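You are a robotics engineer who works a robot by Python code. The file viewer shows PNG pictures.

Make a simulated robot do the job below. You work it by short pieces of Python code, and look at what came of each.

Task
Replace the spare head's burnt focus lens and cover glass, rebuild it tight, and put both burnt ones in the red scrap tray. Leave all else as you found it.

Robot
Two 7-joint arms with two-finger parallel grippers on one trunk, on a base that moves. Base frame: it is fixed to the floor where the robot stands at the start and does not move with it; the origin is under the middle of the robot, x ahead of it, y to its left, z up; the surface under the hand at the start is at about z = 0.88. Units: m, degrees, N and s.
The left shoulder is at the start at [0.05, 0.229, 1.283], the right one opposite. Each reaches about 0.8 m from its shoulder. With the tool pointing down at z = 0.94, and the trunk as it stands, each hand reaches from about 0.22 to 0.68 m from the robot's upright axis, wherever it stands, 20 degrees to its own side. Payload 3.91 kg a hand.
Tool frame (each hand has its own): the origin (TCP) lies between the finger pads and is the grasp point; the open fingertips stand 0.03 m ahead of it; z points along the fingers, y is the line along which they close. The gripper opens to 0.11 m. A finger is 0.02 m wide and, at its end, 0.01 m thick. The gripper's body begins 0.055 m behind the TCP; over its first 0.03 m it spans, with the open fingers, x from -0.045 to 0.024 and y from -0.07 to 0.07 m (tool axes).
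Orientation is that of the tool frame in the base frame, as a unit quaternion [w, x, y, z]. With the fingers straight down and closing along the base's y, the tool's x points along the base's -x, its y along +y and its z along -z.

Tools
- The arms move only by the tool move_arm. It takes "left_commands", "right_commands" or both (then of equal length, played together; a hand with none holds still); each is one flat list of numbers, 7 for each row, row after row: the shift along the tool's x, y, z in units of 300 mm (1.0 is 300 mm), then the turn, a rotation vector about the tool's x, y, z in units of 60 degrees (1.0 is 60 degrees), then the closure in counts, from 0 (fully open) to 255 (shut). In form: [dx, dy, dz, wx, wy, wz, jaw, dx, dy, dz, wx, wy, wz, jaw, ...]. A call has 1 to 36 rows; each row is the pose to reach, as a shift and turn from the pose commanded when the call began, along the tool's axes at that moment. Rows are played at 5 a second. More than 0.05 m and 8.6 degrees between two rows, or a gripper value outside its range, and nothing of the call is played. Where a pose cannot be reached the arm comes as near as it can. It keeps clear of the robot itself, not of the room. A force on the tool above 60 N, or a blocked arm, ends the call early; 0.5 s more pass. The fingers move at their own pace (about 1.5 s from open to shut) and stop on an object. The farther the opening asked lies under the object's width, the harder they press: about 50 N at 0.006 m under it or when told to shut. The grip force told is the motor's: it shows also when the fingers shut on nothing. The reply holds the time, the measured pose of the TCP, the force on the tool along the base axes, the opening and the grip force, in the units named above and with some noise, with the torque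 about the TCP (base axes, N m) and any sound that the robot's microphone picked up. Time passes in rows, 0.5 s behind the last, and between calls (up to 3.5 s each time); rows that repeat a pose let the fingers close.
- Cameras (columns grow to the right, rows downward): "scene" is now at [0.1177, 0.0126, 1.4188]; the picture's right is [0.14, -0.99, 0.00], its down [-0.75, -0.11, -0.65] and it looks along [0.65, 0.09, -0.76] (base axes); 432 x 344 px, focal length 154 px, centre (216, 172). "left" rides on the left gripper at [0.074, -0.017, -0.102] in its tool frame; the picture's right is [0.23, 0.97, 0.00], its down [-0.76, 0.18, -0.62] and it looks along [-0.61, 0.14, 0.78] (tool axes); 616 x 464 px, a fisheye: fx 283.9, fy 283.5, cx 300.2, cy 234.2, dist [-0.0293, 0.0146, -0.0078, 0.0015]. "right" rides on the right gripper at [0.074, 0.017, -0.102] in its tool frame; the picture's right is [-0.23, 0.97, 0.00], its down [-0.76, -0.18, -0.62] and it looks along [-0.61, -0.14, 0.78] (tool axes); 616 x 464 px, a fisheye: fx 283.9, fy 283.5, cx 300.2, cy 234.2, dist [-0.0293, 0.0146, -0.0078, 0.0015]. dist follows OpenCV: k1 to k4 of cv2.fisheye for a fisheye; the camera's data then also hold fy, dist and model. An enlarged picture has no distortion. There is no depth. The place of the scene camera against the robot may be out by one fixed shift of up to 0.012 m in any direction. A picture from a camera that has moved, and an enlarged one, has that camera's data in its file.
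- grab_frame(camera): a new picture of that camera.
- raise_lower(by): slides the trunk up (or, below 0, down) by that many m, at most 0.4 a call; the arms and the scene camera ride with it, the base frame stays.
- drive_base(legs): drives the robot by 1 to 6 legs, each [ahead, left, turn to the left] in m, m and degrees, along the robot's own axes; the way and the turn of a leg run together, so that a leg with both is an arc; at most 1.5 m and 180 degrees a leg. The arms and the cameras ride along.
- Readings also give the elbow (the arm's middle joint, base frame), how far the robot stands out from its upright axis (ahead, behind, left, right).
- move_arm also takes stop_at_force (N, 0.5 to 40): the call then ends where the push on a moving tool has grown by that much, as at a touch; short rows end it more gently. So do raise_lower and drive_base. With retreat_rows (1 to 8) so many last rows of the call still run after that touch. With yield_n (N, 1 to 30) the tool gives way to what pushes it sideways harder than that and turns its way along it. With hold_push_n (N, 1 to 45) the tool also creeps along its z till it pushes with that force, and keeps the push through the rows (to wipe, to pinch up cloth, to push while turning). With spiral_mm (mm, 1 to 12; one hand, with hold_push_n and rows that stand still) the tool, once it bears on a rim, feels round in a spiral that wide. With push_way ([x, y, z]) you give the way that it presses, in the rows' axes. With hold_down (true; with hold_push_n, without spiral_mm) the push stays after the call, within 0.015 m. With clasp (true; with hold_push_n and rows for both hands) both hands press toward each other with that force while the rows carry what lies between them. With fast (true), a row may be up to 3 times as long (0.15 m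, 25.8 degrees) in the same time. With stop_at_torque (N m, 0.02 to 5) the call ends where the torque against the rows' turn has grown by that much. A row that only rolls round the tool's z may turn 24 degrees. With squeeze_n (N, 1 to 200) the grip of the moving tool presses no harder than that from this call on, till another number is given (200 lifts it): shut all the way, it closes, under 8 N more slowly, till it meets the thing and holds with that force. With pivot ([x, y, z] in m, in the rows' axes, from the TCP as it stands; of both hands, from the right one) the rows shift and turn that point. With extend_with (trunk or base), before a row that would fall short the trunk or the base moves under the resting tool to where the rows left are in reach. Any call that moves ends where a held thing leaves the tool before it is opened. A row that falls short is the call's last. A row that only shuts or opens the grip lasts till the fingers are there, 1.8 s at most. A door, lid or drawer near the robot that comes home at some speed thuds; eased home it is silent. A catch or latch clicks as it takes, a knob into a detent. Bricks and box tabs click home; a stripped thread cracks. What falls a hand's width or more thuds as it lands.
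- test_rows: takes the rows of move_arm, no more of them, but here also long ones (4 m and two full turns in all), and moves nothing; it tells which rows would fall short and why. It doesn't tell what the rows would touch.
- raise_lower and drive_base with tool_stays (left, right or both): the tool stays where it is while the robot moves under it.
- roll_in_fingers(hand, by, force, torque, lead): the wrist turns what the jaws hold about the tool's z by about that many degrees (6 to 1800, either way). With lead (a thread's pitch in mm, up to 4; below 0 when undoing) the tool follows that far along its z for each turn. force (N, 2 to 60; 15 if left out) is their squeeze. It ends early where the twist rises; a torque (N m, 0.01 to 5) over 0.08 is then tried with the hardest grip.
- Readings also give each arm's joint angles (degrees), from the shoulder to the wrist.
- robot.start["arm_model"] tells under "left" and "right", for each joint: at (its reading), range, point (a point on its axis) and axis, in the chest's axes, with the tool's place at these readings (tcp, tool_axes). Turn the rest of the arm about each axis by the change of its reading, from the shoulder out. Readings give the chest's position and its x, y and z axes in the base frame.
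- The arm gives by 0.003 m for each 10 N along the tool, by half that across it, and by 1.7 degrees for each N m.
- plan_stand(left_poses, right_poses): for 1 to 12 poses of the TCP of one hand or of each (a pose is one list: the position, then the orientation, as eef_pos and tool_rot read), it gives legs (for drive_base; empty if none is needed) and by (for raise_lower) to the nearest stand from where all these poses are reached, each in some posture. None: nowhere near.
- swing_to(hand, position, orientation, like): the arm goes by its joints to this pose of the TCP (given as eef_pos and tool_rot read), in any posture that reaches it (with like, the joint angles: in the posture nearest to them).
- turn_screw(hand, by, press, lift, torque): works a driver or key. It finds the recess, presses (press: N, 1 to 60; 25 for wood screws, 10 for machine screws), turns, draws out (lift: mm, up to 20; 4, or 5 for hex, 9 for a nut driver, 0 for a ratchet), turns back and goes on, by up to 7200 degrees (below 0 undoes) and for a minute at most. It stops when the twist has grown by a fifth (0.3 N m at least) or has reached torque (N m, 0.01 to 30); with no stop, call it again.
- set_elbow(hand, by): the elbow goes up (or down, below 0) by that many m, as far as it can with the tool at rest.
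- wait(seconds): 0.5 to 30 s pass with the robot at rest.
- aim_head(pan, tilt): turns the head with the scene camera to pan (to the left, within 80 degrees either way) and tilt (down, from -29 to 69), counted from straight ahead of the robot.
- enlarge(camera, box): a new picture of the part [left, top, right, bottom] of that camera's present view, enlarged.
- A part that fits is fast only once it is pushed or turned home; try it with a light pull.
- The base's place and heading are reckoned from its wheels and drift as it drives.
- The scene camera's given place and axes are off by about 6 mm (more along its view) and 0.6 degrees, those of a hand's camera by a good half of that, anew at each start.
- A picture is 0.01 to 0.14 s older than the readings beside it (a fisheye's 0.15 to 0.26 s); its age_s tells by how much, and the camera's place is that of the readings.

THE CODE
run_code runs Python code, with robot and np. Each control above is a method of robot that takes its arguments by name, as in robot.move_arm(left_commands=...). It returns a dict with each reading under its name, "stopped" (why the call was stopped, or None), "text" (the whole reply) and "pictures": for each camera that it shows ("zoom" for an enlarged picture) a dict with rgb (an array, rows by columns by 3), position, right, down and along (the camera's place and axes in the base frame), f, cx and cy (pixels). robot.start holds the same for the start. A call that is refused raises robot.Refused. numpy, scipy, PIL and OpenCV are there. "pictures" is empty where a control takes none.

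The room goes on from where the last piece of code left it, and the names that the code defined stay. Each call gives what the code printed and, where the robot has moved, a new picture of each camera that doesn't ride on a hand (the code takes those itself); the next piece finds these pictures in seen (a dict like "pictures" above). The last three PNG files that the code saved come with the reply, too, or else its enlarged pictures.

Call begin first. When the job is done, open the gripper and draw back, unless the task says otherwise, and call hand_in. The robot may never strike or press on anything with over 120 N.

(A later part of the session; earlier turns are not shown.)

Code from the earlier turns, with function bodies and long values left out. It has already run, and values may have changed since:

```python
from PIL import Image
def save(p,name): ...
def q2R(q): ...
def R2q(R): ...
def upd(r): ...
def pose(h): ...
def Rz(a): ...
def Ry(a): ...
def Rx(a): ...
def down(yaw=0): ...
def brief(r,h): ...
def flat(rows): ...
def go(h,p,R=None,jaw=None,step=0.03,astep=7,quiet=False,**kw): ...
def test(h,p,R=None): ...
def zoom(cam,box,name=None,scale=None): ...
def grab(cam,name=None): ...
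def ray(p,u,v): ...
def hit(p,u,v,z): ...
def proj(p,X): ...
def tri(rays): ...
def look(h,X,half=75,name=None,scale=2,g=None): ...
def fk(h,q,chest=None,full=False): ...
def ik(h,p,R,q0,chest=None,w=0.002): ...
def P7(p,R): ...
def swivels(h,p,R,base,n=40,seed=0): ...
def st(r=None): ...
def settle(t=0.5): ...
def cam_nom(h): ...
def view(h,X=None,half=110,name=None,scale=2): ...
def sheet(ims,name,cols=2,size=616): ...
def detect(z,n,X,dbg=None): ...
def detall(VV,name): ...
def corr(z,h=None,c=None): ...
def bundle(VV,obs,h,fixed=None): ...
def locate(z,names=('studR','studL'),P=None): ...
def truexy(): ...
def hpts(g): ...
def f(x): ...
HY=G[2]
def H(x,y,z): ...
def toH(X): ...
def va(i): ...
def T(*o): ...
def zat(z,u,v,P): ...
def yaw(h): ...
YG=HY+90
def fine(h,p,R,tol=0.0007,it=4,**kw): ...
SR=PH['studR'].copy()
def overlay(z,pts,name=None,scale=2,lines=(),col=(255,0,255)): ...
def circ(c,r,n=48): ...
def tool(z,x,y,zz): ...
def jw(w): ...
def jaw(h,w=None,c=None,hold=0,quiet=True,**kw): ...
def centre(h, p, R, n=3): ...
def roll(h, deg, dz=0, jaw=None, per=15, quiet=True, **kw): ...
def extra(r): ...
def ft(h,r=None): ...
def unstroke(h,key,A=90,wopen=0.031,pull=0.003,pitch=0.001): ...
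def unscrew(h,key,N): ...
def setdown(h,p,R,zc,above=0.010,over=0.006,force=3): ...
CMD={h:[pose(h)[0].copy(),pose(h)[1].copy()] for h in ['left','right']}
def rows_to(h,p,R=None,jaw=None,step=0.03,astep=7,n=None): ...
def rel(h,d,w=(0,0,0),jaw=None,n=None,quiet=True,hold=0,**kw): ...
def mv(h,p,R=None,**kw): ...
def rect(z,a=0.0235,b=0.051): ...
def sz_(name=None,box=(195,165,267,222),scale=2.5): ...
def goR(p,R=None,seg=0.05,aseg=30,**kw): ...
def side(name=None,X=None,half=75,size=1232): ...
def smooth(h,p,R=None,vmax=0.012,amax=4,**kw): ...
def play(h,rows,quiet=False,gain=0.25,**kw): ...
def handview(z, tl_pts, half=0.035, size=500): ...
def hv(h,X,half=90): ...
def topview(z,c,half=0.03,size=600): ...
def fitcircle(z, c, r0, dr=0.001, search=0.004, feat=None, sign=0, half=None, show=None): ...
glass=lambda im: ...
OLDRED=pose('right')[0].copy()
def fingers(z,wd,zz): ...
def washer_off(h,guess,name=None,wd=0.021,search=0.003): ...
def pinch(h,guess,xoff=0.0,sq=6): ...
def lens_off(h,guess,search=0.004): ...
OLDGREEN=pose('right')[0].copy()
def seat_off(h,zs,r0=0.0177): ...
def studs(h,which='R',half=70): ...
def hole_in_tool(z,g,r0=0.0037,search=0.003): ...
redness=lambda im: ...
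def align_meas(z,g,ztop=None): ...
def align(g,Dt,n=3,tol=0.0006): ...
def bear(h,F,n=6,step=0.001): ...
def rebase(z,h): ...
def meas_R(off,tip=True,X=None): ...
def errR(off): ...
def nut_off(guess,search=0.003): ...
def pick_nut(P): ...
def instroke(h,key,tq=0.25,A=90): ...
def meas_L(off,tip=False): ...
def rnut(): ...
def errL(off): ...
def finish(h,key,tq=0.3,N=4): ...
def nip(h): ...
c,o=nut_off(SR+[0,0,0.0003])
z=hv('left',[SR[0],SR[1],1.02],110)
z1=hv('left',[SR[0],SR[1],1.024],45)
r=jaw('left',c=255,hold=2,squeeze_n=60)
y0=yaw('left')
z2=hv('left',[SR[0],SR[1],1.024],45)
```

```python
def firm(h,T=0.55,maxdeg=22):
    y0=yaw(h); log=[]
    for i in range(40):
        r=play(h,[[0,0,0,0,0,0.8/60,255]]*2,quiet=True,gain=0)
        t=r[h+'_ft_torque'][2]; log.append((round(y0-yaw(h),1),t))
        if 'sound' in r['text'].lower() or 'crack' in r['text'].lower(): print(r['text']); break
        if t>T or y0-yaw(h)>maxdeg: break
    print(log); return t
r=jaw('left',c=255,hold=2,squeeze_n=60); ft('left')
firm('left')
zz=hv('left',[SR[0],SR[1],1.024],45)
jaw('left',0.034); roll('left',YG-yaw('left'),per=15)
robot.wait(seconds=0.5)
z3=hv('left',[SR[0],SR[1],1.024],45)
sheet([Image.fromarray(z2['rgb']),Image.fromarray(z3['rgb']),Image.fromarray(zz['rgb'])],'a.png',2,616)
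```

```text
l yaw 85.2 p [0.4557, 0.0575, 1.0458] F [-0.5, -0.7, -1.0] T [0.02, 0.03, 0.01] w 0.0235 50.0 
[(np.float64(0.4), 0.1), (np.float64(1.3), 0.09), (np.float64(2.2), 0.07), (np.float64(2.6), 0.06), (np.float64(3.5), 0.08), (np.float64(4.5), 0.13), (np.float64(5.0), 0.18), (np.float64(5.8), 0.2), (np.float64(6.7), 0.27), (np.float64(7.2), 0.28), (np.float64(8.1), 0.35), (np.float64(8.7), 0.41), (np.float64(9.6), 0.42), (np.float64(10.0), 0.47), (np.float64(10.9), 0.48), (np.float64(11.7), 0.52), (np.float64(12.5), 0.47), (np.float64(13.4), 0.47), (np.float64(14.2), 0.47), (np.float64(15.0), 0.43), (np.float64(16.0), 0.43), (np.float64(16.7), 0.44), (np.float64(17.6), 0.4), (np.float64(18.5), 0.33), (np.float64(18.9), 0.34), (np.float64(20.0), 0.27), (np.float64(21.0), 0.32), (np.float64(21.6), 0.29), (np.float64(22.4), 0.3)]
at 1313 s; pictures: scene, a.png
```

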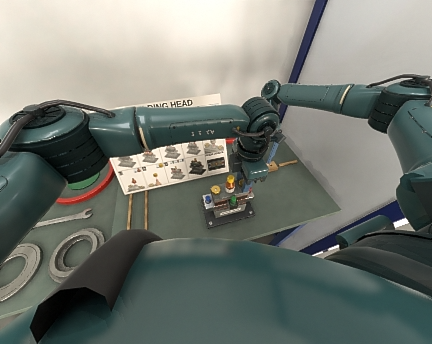

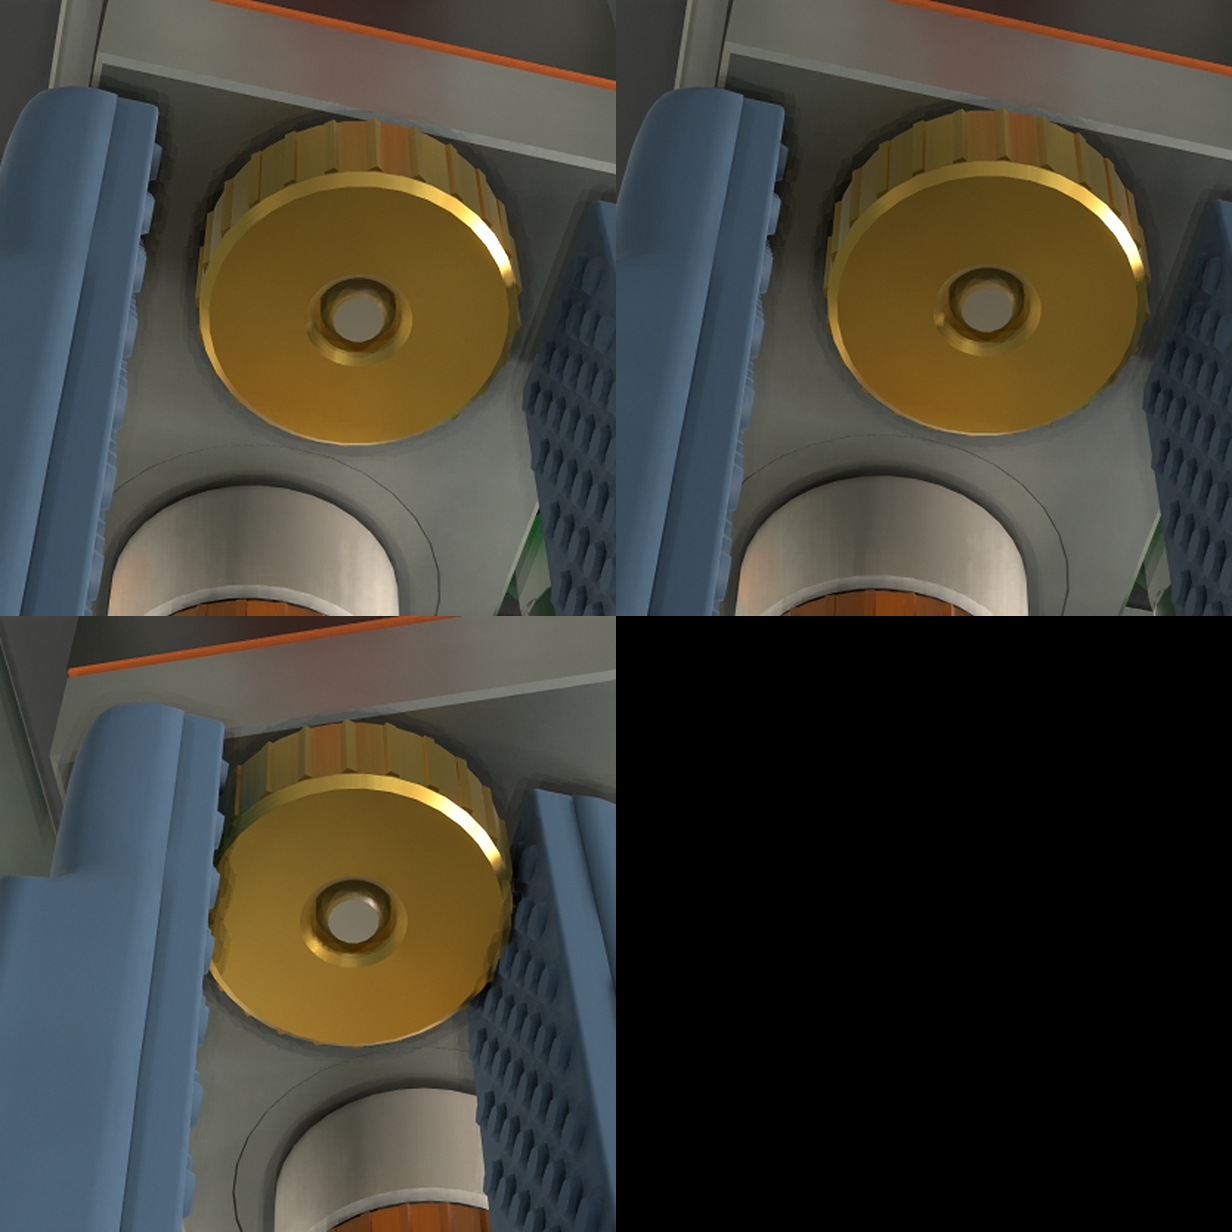

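```python
rel('left',[0,0,0.08],n=8)
smooth('left',[0.45,0.20,1.135],down(YG),vmax=0.02)
smooth('left',[0.42,0.34,1.135],down(20),vmax=0.02,amax=6)
jaw('left',c=0)
print(pose('left'))
goR([0.60,-0.08,1.07],down(135))
goR([0.63,-0.11,1.04],down(60))
goR([0.64,-0.11,1.02],down(HY))
jaw('right',0.044)
p=robot.grab_frame(camera='right')['pictures']['right']; Image.fromarray(p['rgb']).resize((1232,928),Image.LANCZOS).save('a.png')
```

```text
(array([0.4207, 0.3401, 1.134 ]), array([[-0.9395, -0.3426,  0.0003],
       [-0.3426,  0.9395, -0.002 ],
       [ 0.0003, -0.002 , -1.    ]]))
R at [0.5997, -0.0797, 1.0775] elbow [0.3465, -0.2394, 1.2941] [95.1, 61.5, -99.3, 97.5, 92.0, -84.9, -98.8]
R at [0.6295, -0.1101, 1.0411] elbow [0.3592, -0.2324, 1.28] [89.9, 58.8, -99.6, 86.6, 90.8, -80.3, -31.6]
R at [0.639, -0.1106, 1.0202] elbow [0.3702, -0.2267, 1.2706] [87.6, 56.5, -99.7, 83.1, 89.8, -78.2, 31.8]
at 1336 s; pictures: scene, a.png
```

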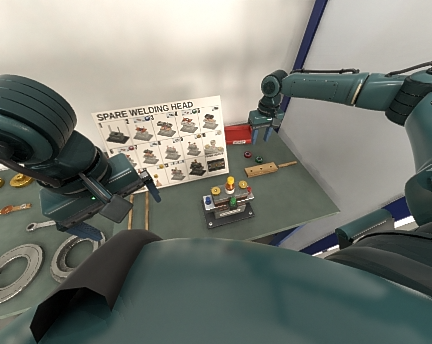

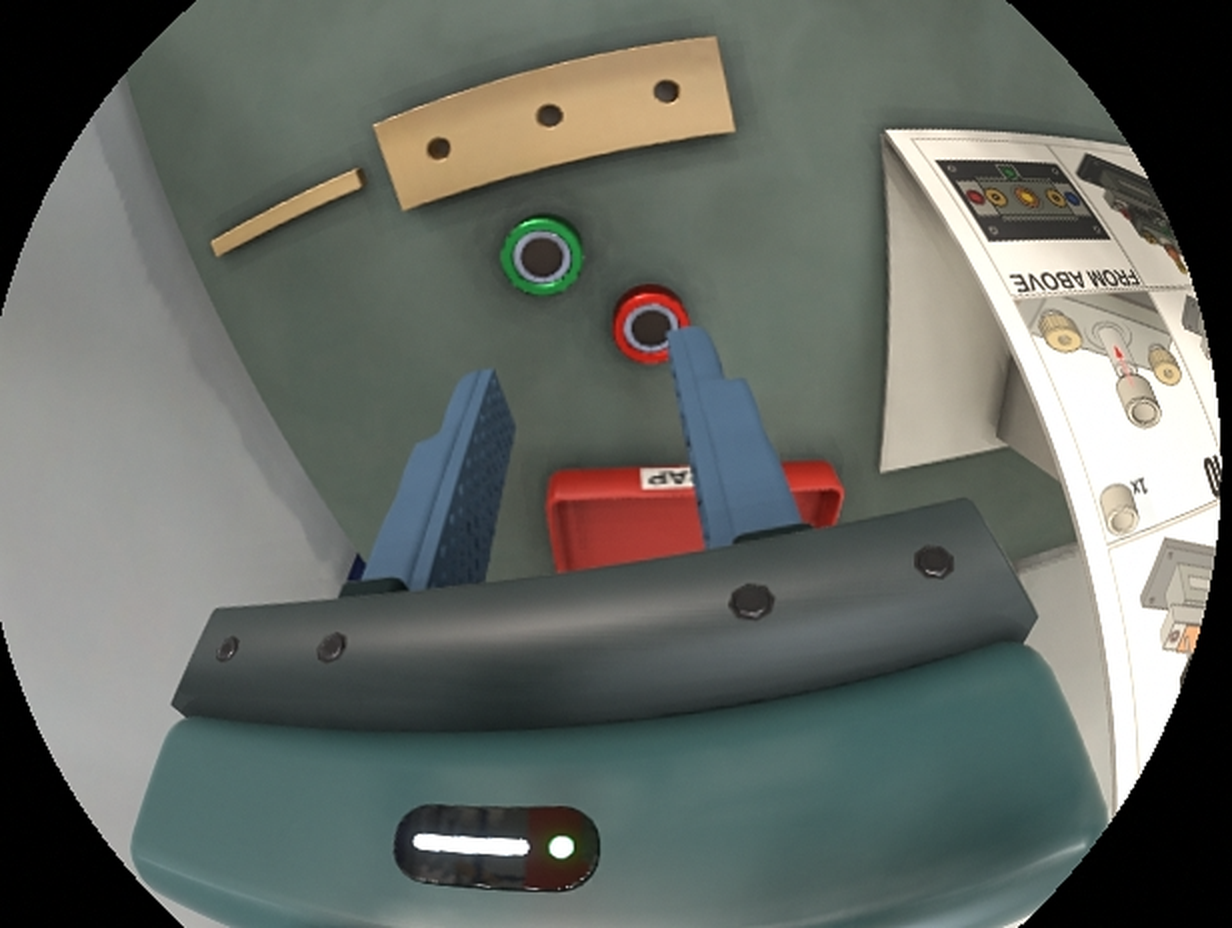

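```python
for tilt in (15,20,25,30):
    Rt=Rz(-13)@Ry(-tilt)@down(0)
    for L in ([0.822,-0.085],[0.808,-0.138]):
        p=np.array([L[0],L[1],0.891])-Rt[:,2]*0.024
        r=robot.test_rows(right_commands=flat(rows_to('right',p,Rt,step=0.05,astep=8)[:36]))
        print(tilt,L,p.round(3),r['text'][:200].replace('\n',' | '))
print(Rt)
```

```text
15 [0.822, -0.085] [ 0.816 -0.084  0.914] right hand would fall short: row 5 (row 5: the arm is stretched; short by 0.019 m and 1.0 degrees; the last pose is in reach with the trunk moved by -0.05 m; with extend_with the robot looks for a pla
15 [0.808, -0.138] [ 0.802 -0.137  0.914] right hand would fall short: row 4 (row 4: the arm is stretched; short by 0.013 m and 1.0 degrees; the last pose is in reach with the trunk moved by -0.05 m; with extend_with the robot looks for a pla
20 [0.822, -0.085] [ 0.814 -0.083  0.914] every row is in reach
20 [0.808, -0.138] [ 0.8   -0.136  0.914] every row is in reach
25 [0.822, -0.085] [ 0.812 -0.083  0.913] every row is in reach
25 [0.808, -0.138] [ 0.798 -0.136  0.913] every row is in reach
30 [0.822, -0.085] [ 0.81  -0.082  0.912] every row is in reach
30 [0.808, -0.138] [ 0.796 -0.135  0.912] every row is in reach
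[[-0.8438  0.225   0.4872]
 [ 0.1948  0.9744 -0.1125]
 [-0.5     0.     -0.866 ]]
at 1336 s; pictures: scene
```

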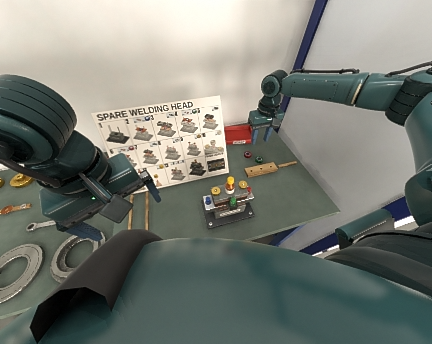

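```python
RT=Rz(-13)@Ry(-23)@down(0)
goR([0.70,-0.115,1.0],RT)
goR([0.775,-0.115,0.99],RT)
p=robot.grab_frame(camera='right')['pictures']['right']; Image.fromarray(p['rgb']).resize((1232,928),Image.LANCZOS).save('a.png')
z=hv('right',[0.82,-0.108,0.89],160); Image.fromarray(z['rgb']).save('b.png'); print(z['rgb'].shape)
```

```text
R at [0.6999, -0.1134, 0.9999] elbow [0.3706, -0.2233, 1.2611] [83.6, 56.2, -100.9, 85.3, 69.4, -57.7, 50.6]
R at [0.7755, -0.114, 0.9895] elbow [0.4246, -0.1703, 1.2435] [81.4, 41.8, -98.8, 59.5, 77.8, -55.2, 37.2]
(616, 616, 3)
at 1340 s; pictures: scene, a.png, b.png
```

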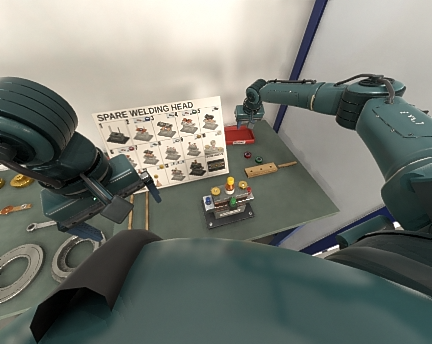

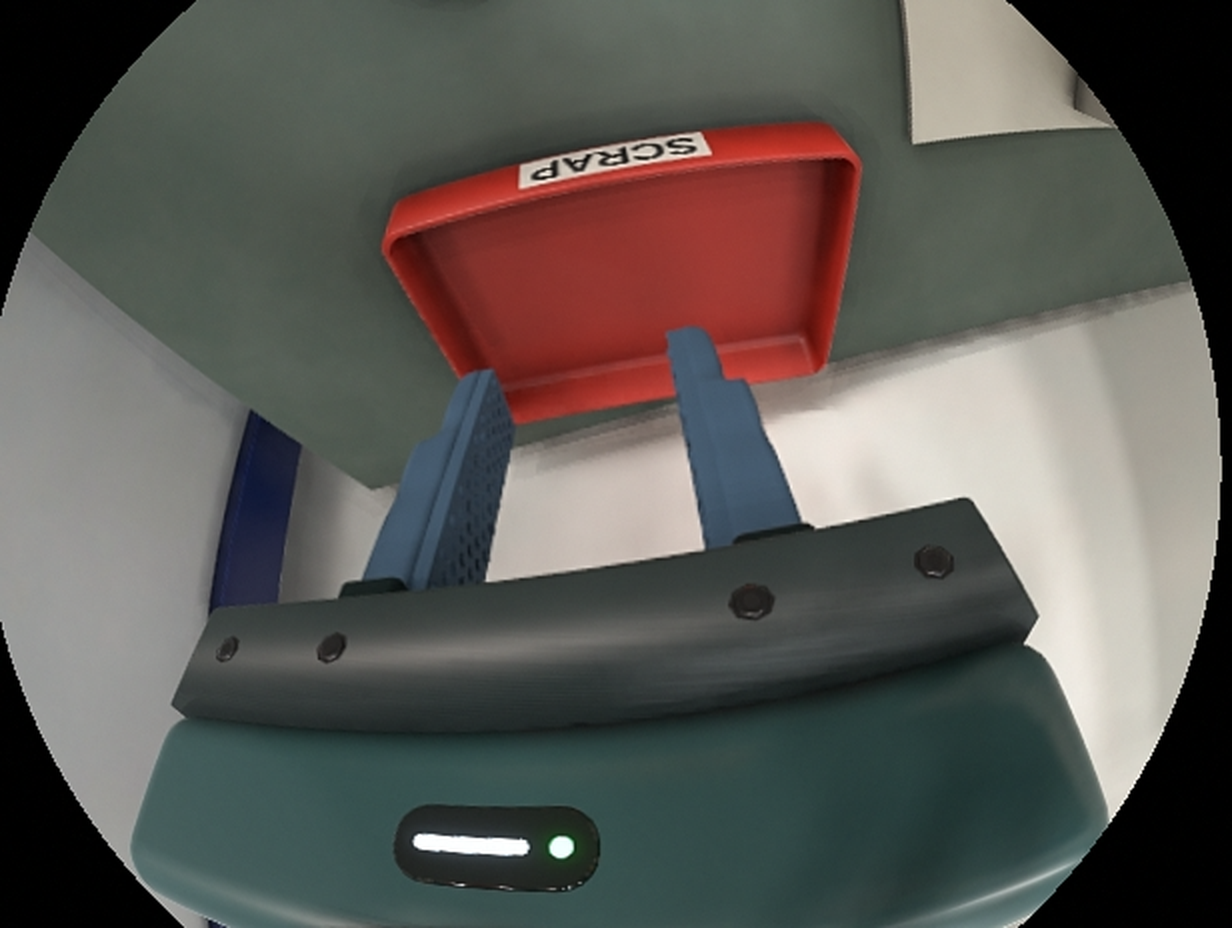

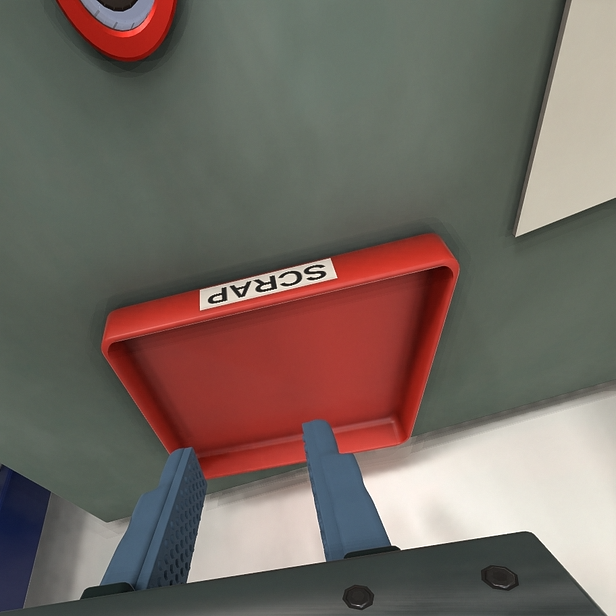

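```python
print('base front', hit(z,112,310,0.88), hit(z,438,233,0.88), hit(z,270,271,0.88))
for zr in (0.902,0.905,0.91):
    print(zr,'rim', [np.round(hit(z,u,v,zr),4) for u,v in [(100,343),(462,262),(408,444),(207,479),(270,303)]])
print('floor back', hit(z,392,417,0.883), hit(z,200,452,0.883))
print(OLDGREEN,OLDRED)
goR([0.70,-0.12,0.99],RT)
G=np.array([OLDGREEN[0],OLDGREEN[1],0.894])
goR(G-RT[:,2]*0.075,RT)
c,o=lens_off('right',G); print(c)
Image.fromarray(hv('right',G,130)['rgb']).save('a.png')
```

```text
base front [ 0.7468 -0.165   0.88  ] [ 0.7859 -0.0195  0.88  ] [ 0.7661 -0.0904  0.88  ]
0.902 rim [array([ 0.7469, -0.1688,  0.902 ]), array([ 0.788 , -0.0173,  0.902 ]), array([ 0.9013, -0.0468,  0.902 ]), array([ 0.8638, -0.1864,  0.902 ]), array([ 0.7666, -0.0931,  0.902 ])]
0.905 rim [array([ 0.7456, -0.1669,  0.905 ]), array([ 0.7858, -0.0184,  0.905 ]), array([ 0.8968, -0.0473,  0.905 ]), array([ 0.8601, -0.1841,  0.905 ]), array([ 0.7648, -0.0926,  0.905 ])]
0.91 rim [array([ 0.7433, -0.1636,  0.91  ]), array([ 0.7821, -0.0202,  0.91  ]), array([ 0.8894, -0.0482,  0.91  ]), array([ 0.854 , -0.1802,  0.91  ]), array([ 0.7619, -0.0919,  0.91  ])]
floor back [ 0.8912 -0.0515  0.883 ] [ 0.8547 -0.1864  0.883 ]
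[ 0.6286 -0.1296  0.9177] [ 0.674  -0.0957  0.9181]
R at [0.7004, -0.1205, 0.9912] elbow [0.3687, -0.2255, 1.2592] [83.2, 56.3, -102.1, 84.3, 69.2, -55.9, 50.9]
right t 1344.7 p [0.5993, -0.1243, 0.9623] z [ 0.385 -0.085 -0.919] y [0.221 0.975 0.003] F [0.2, -0.4, 0.3] T [0.0, -0.02, -0.01] w 0.0435 gf 0.1 stop None
   >> right joints allow a turn about the tool's z of: [110.0, -240.0]
elbow [0.3012, -0.2655, 1.2596]
Traceback (most recent call last):
  File "code127", line 8, in <module>
    goR(G-RT[:,2]*0.075,RT)
    ~~~^^^^^^^^^^^^^^^^^^^^
  File "code52", line 9, in goR
    brief(r,'right'); print('elbow',e); raise RuntimeError('halt')
                                        ^^^^^^^^^^^^^^^^^^^^^^^^^^
RuntimeError: halt
at 1345 s; pictures: scene
```

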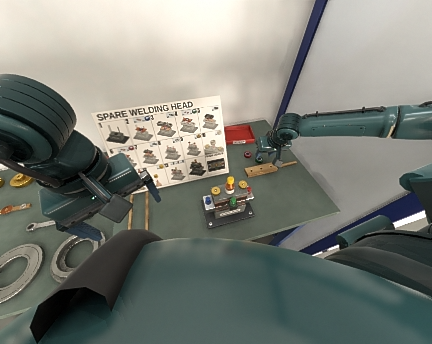

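```python
r=robot.set_elbow(hand='right',by=-0.09); print(r['right_elbow'],r['right_eef_pos'],r['right_joint angles'],r['stopped'])
print(pose('right'),CMD['right'])
c,o=lens_off('right',G); print(c)
Image.fromarray(hv('right',G,130)['rgb']).save('a.png')
```

```text
[0.2701, -0.2543, 1.1746] [0.6006, -0.1243, 0.9628] [31.2, 65.4, -45.4, 106.1, 49.2, -69.4, 49.7] None
(array([ 0.5993, -0.1243,  0.9623]), array([[-0.8961,  0.2207,  0.385 ],
       [ 0.2039,  0.9753, -0.0845],
       [-0.3942,  0.0027, -0.919 ]])) [array([ 0.5999, -0.1233,  0.9628]), array([[-0.8967,  0.2239,  0.3818],
       [ 0.2063,  0.9746, -0.0871],
       [-0.3916,  0.0007, -0.9201]])]
lens in tool [ 1.2795  1.0285 74.1386] r 11.1
[ 0.6279 -0.1294  0.894 ]
at 1348 s; pictures: scene, a.png
```

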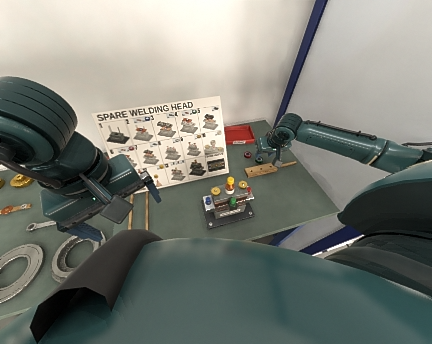

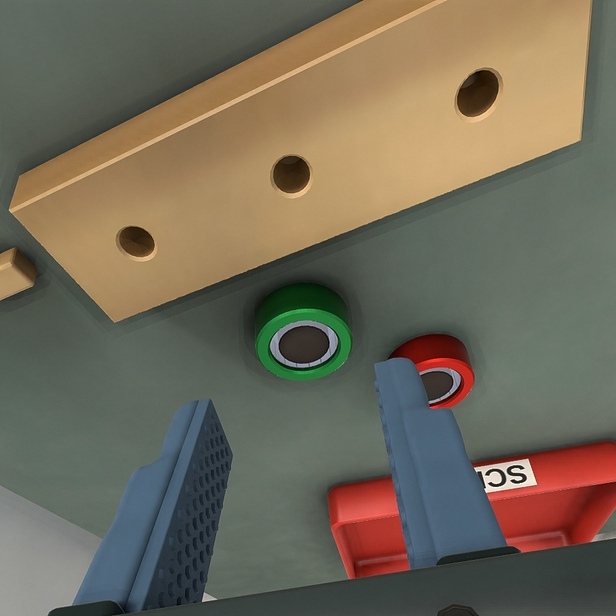

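```python
zt=hv('right',G,130)
print('block far edge',[hit(zt,u,v,0.9).round(3) for u,v in [(115,320),(582,141)]])
def pick_old(c):
    P=np.array([c[0],c[1],0.891])-RT[:,2]*0.025
    smooth('right',P-RT[:,2]*0.02,RT,vmax=0.008)
    r=smooth('right',P,RT,vmax=0.004,stop_at_force=3); ft('right'); print(r['right_elbow'])
    jaw('right',c=255,hold=2,squeeze_n=30); ft('right')
    zc=pose('right')[0][2]
    r=rel('right',[0,0,0.02],n=5); ft('right')
    return zc
zc=pick_old(c); print(zc)
Image.fromarray(hv('right',pose('right')[0]+RT[:,2]*0.025,130)['rgb']).save('a.png')
```

```text
block far edge [array([ 0.585, -0.171,  0.9  ]), array([ 0.597, -0.043,  0.9  ])]
r yaw -12.7 p [0.6179, -0.1275, 0.9133] F [-0.2, 0.5, 0.0] T [-0.05, -0.01, 0.01] w 0.0435 0.1 
[0.2809, -0.2356, 1.1453]
r yaw -13.1 p [0.618, -0.1275, 0.9135] F [-0.5, 0.9, 0.0] T [0.02, -0.01, -0.03] w 0.0323 28.9 
r yaw -13.1 p [0.6174, -0.1295, 0.9344] F [-0.3, -0.1, -0.4] T [0.01, 0.0, -0.01] w 0.0323 28.6 
0.9135
at 1355 s; pictures: scene, a.png
```

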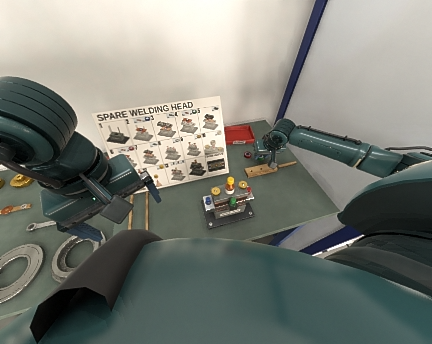

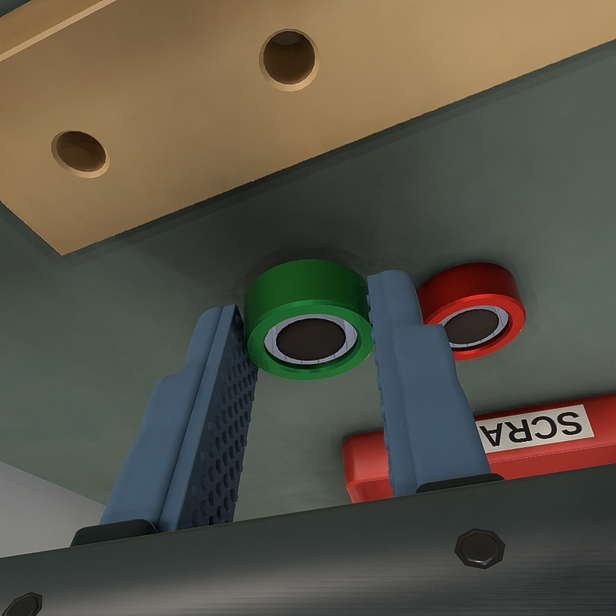

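```python
def to_tray(L,zc):
    P=np.array([L[0],L[1],0])-RT[:,2]*0.025; 
    p0=pose('right')[0]
    smooth('right',[p0[0],p0[1],zc+0.05],RT,vmax=0.01)
    r=smooth('right',[P[0],P[1],zc+0.05],RT,vmax=0.015); print(r['right_elbow'],r['right_eef_pos'])
    Image.fromarray(hv('right',[L[0],L[1],0.89],160)['rgb']).save('a.png')
    return P
P=to_tray([0.8077,-0.133],zc); ft('right')
```

```text
[0.4298, -0.1214, 1.1574] [0.7993, -0.1304, 0.9623]
r yaw -13.1 p [0.7993, -0.1301, 0.9625] F [-0.1, 0.3, 0.5] T [-0.02, 0.0, -0.01] w 0.0323 28.6
at 1361 s; pictures: scene, a.png
```

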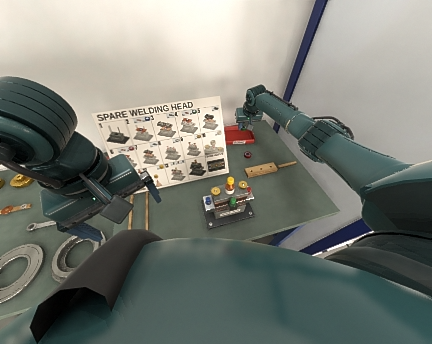

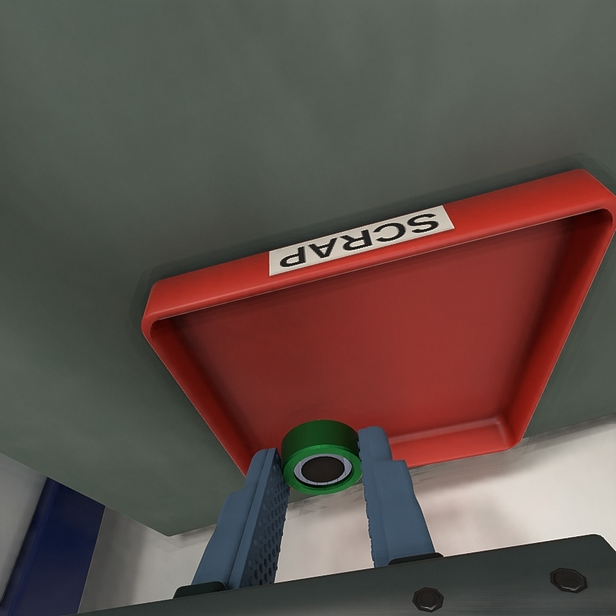

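```python
def drop_in(P,zc):
    smooth('right',[P[0],P[1],zc+0.014],RT,vmax=0.008,stop_at_force=4)
    r=rel('right',[0,0,-0.015],n=12,stop_at_force=2.5); print(r['stopped']); ft('right')
    return r
r=drop_in(P,zc)
Image.fromarray(hv('right',[0.8077,-0.133,0.89],160)['rgb']).save('a.png')
if r['stopped'] and pose('right')[0][2]<zc+0.007:
    jaw('right',0.042,hold=1); ft('right')
    rel('right',[0,0,0.055],n=10)
    Image.fromarray(hv('right',[0.8077,-0.12,0.89],160)['rgb']).save('b.png')
```

```text
stopped in row 10 (right hand): the force on the tool changed by as much as was asked; the commanded pose now lies on the row's line, as far along as the tool got
r yaw -13.2 p [0.7985, -0.1315, 0.9186] F [0.5, -0.4, 0.1] T [-0.02, -0.03, 0.01] w 0.0323 27.7 stopped in row 10 (right hand): the force on the tool changed by as much as was asked; the commanded pose now lies on the row's line, as far along as the tool got
r yaw -13.1 p [0.8003, -0.1304, 0.9195] F [-0.1, 0.3, -0.6] T [0.02, -0.01, -0.02] w 0.0423 0.1
at 1370 s; pictures: scene, a.png, b.png
```

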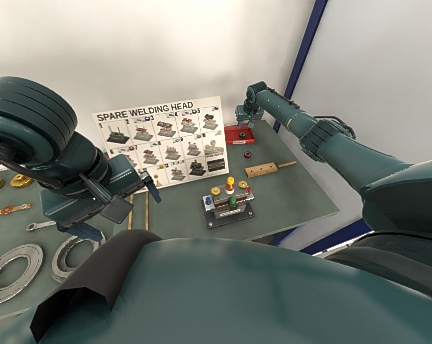

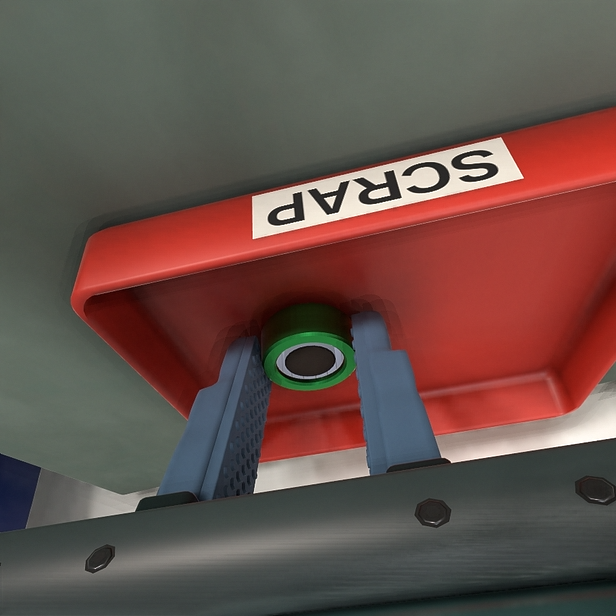

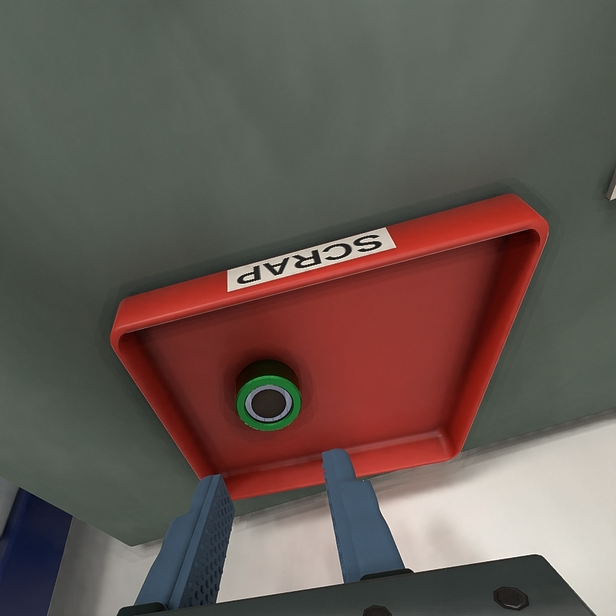

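```python
jaw('right',0.044)
G=np.array([OLDRED[0],OLDRED[1],0.894])
goR([0.72,-0.11,0.975],RT)
goR(G-RT[:,2]*0.075,RT)
c,o=lens_off('right',G); print(c)
p=robot.grab_frame(camera='right')['pictures']['right']; Image.fromarray(p['rgb']).resize((1232,928),Image.LANCZOS).save('a.png')
```

```text
R at [0.7201, -0.1098, 0.9748] elbow [0.3604, -0.1833, 1.1342] [46.7, 43.7, -44.0, 77.7, 45.5, -75.8, 34.2]
R at [0.6454, -0.0899, 0.964] elbow [0.3112, -0.2154, 1.1366] [36.5, 53.2, -44.1, 98.3, 44.7, -76.8, 46.9]
lens in tool [ 1.2544  1.7288 75.2271] r 11.09
[ 0.673  -0.0949  0.894 ]
at 1375 s; pictures: scene, a.png
```

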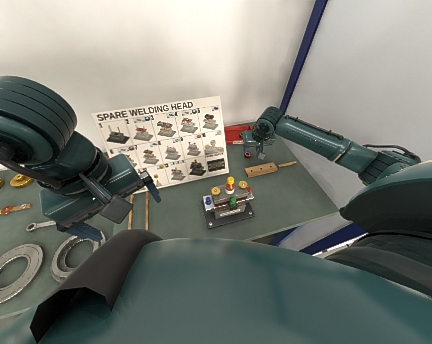

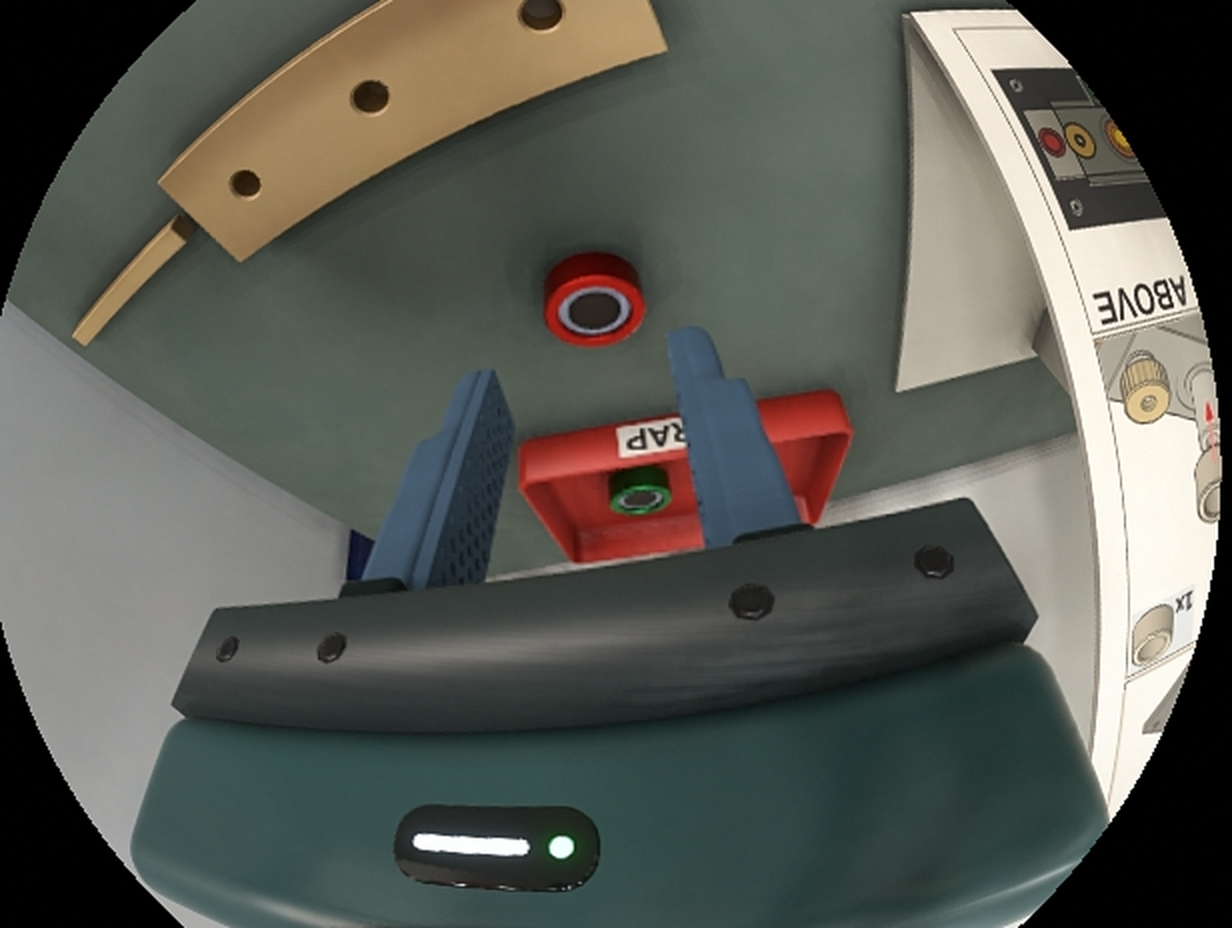

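```python
print('stand rear corner',hit(z,516,236,0.88),hit(z,568,0,0.88))
zc=pick_old(c); print(zc)
Image.fromarray(hv('right',pose('right')[0]+RT[:,2]*0.025,130)['rgb']).save('a.png')
```

```text
stand rear corner [0.8035 0.0126 0.88  ] [0.7394 0.0163 0.88  ]
r yaw -13.0 p [0.6654, -0.0942, 0.9154] F [0.2, 1.1, 0.1] T [-0.01, 0.01, 0.01] w 0.0438 0.0 
[0.3182, -0.1966, 1.1171]
r yaw -13.0 p [0.6653, -0.0942, 0.9153] F [0.2, 0.0, 0.0] T [-0.01, 0.03, 0.01] w 0.032 30.0 
r yaw -13.0 p [0.6641, -0.0927, 0.9353] F [-0.5, -0.4, -0.4] T [-0.01, -0.01, 0.02] w 0.032 29.5 
0.9153
at 1381 s; pictures: scene, a.png
```

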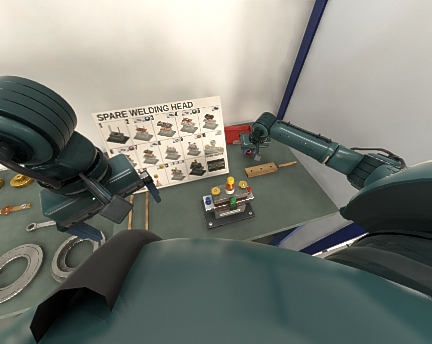

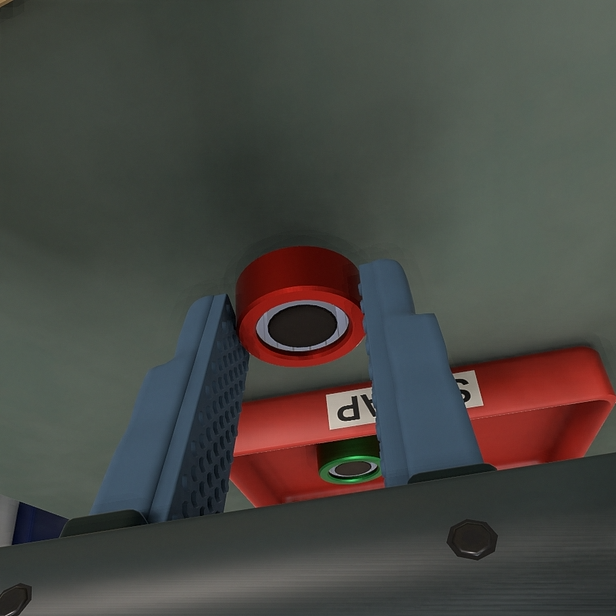

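```python
L=[0.826,-0.086]
P=np.array([L[0],L[1],0])-RT[:,2]*0.025
test('right',[P[0],P[1],zc],RT)
p0=pose('right')[0]
smooth('right',[p0[0]+0.01,-0.10,zc+0.05],RT,vmax=0.01)
smooth('right',[P[0]-0.01,-0.10,zc+0.05],RT,vmax=0.015)
r=smooth('right',[P[0],P[1],zc+0.045],RT,vmax=0.005,stop_at_force=3); ft('right')
p=robot.grab_frame(camera='right')['pictures']['right']; Image.fromarray(p['rgb']).resize((1232,928),Image.LANCZOS).save('a.png')
sz_('b.png',(205,85,305,165))
```

```text
every row is in reach
r yaw -13.1 p [0.8159, -0.0824, 0.9586] F [0.7, 0.2, -1.1] T [0.01, 0.06, 0.0] w 0.032 29.3
at 1388 s; pictures: scene, a.png, b.png
```

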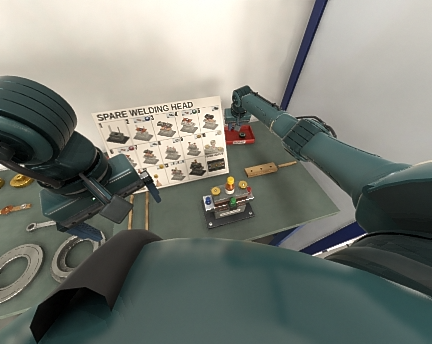

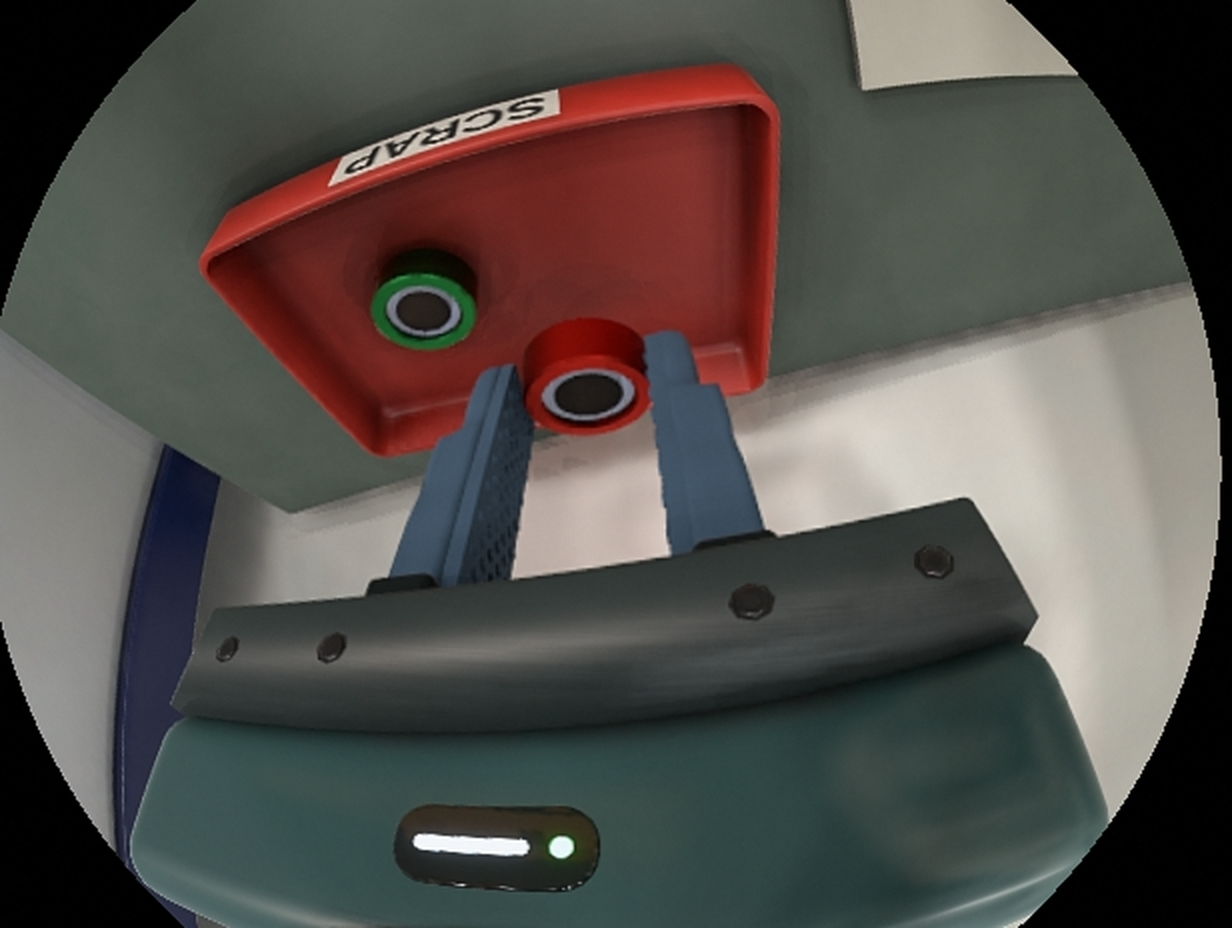

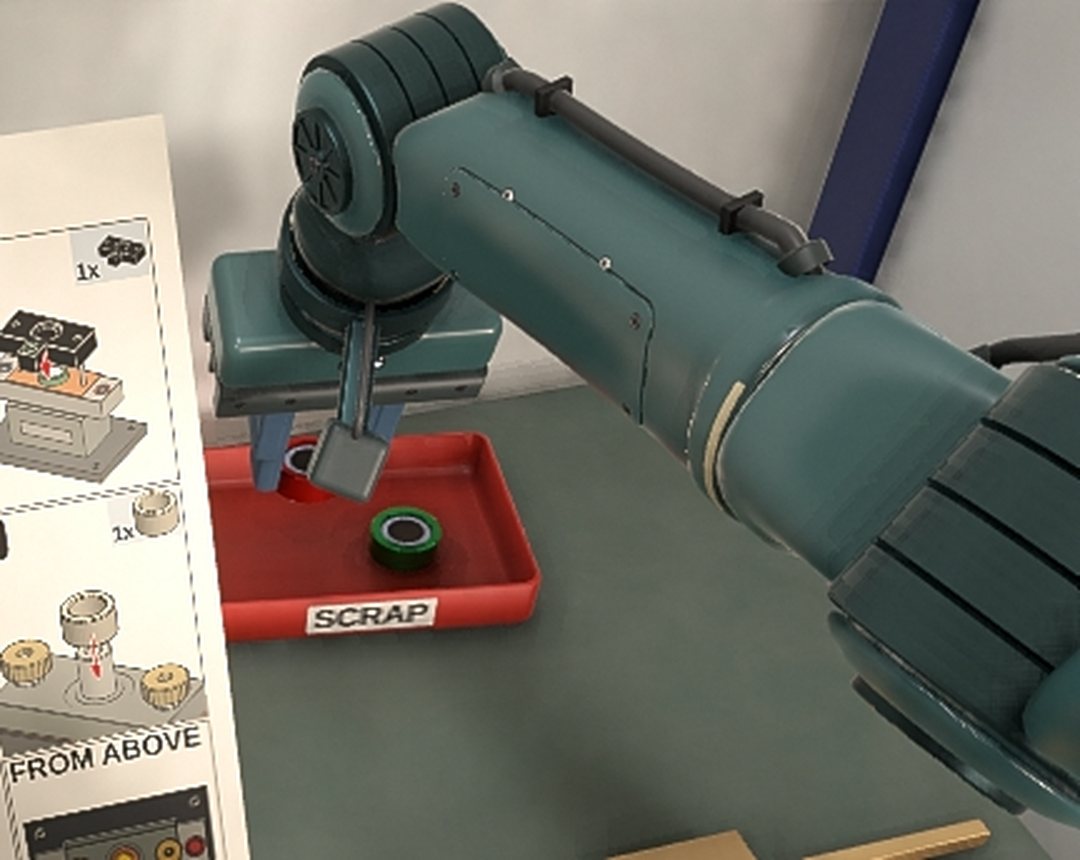

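```python
r=drop_in(P,zc)
Image.fromarray(hv('right',[0.82,-0.10,0.89],160)['rgb']).save('a.png')
if r['stopped'] and pose('right')[0][2]<zc+0.007:
    jaw('right',0.039,hold=1); ft('right')
    rel('right',[0,0,0.055],n=10)
    smooth('right',[0.79,-0.115,0.985],RT)
    Image.fromarray(hv('right',[0.815,-0.105,0.89],130)['rgb']).save('b.png')
```

```text
stopped in row 12 (right hand): the force on the tool changed by as much as was asked; the commanded pose now lies on the row's line, as far along as the tool got
r yaw -13.0 p [0.8169, -0.0841, 0.9193] F [-0.4, 0.0, 0.3] T [-0.02, 0.01, -0.01] w 0.032 29.6 stopped in row 12 (right hand): the force on the tool changed by as much as was asked; the commanded pose now lies on the row's line, as far along as the tool got
r yaw -13.0 p [0.8166, -0.0842, 0.9201] F [-0.7, 0.0, -0.2] T [-0.01, 0.0, 0.01] w 0.0394 0.2
at 1399 s; pictures: scene, a.png, b.png
```

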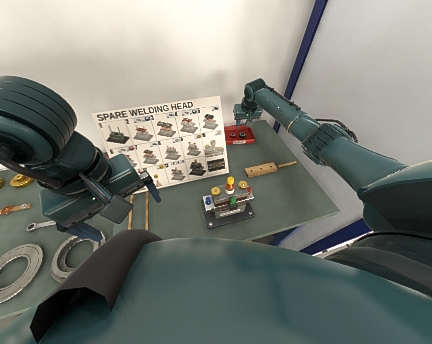

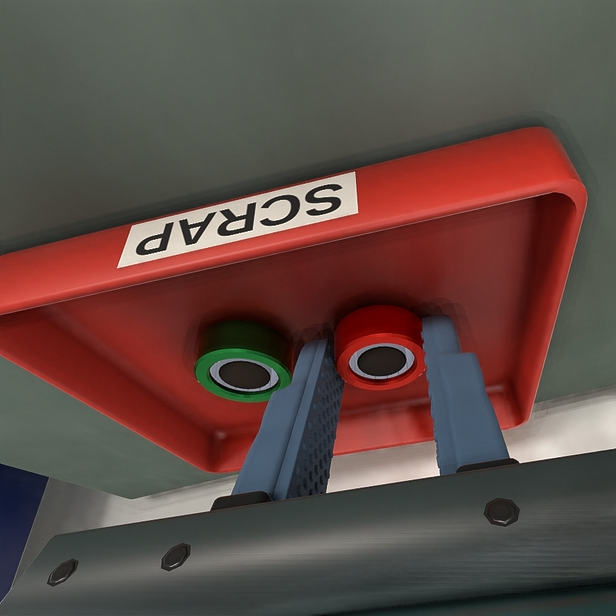

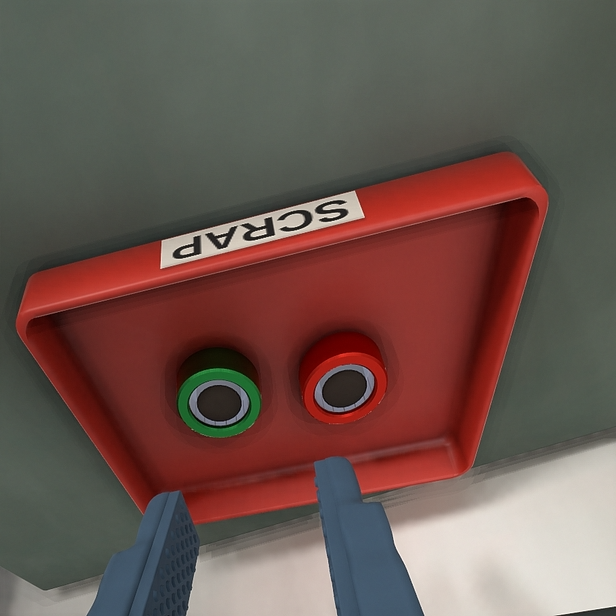

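```python
goR([0.72,-0.115,1.03],RT)
goR([0.64,-0.10,1.08],Rz(-13)@Ry(-5)@down(0))
jaw('right',c=0)
sz_('a.png',(190,160,275,235))
zoom('scene',(88,90,236,200),'b.png',2.5)
Image.fromarray(robot.start['pictures']['scene']['rgb']).resize((1296,1032),Image.LANCZOS).save('c.png')
```

```text
R at [0.7196, -0.1142, 1.0308] elbow [0.3663, -0.1877, 1.1489] [50.0, 45.3, -40.2, 81.3, 47.6, -83.3, 33.2]
R at [0.6383, -0.1008, 1.0779] elbow [0.3589, -0.2057, 1.1757] [53.5, 49.9, -38.9, 90.4, 62.9, -106.1, 38.3]
at 1403 s; pictures: scene, a.png, b.png, c.png
```

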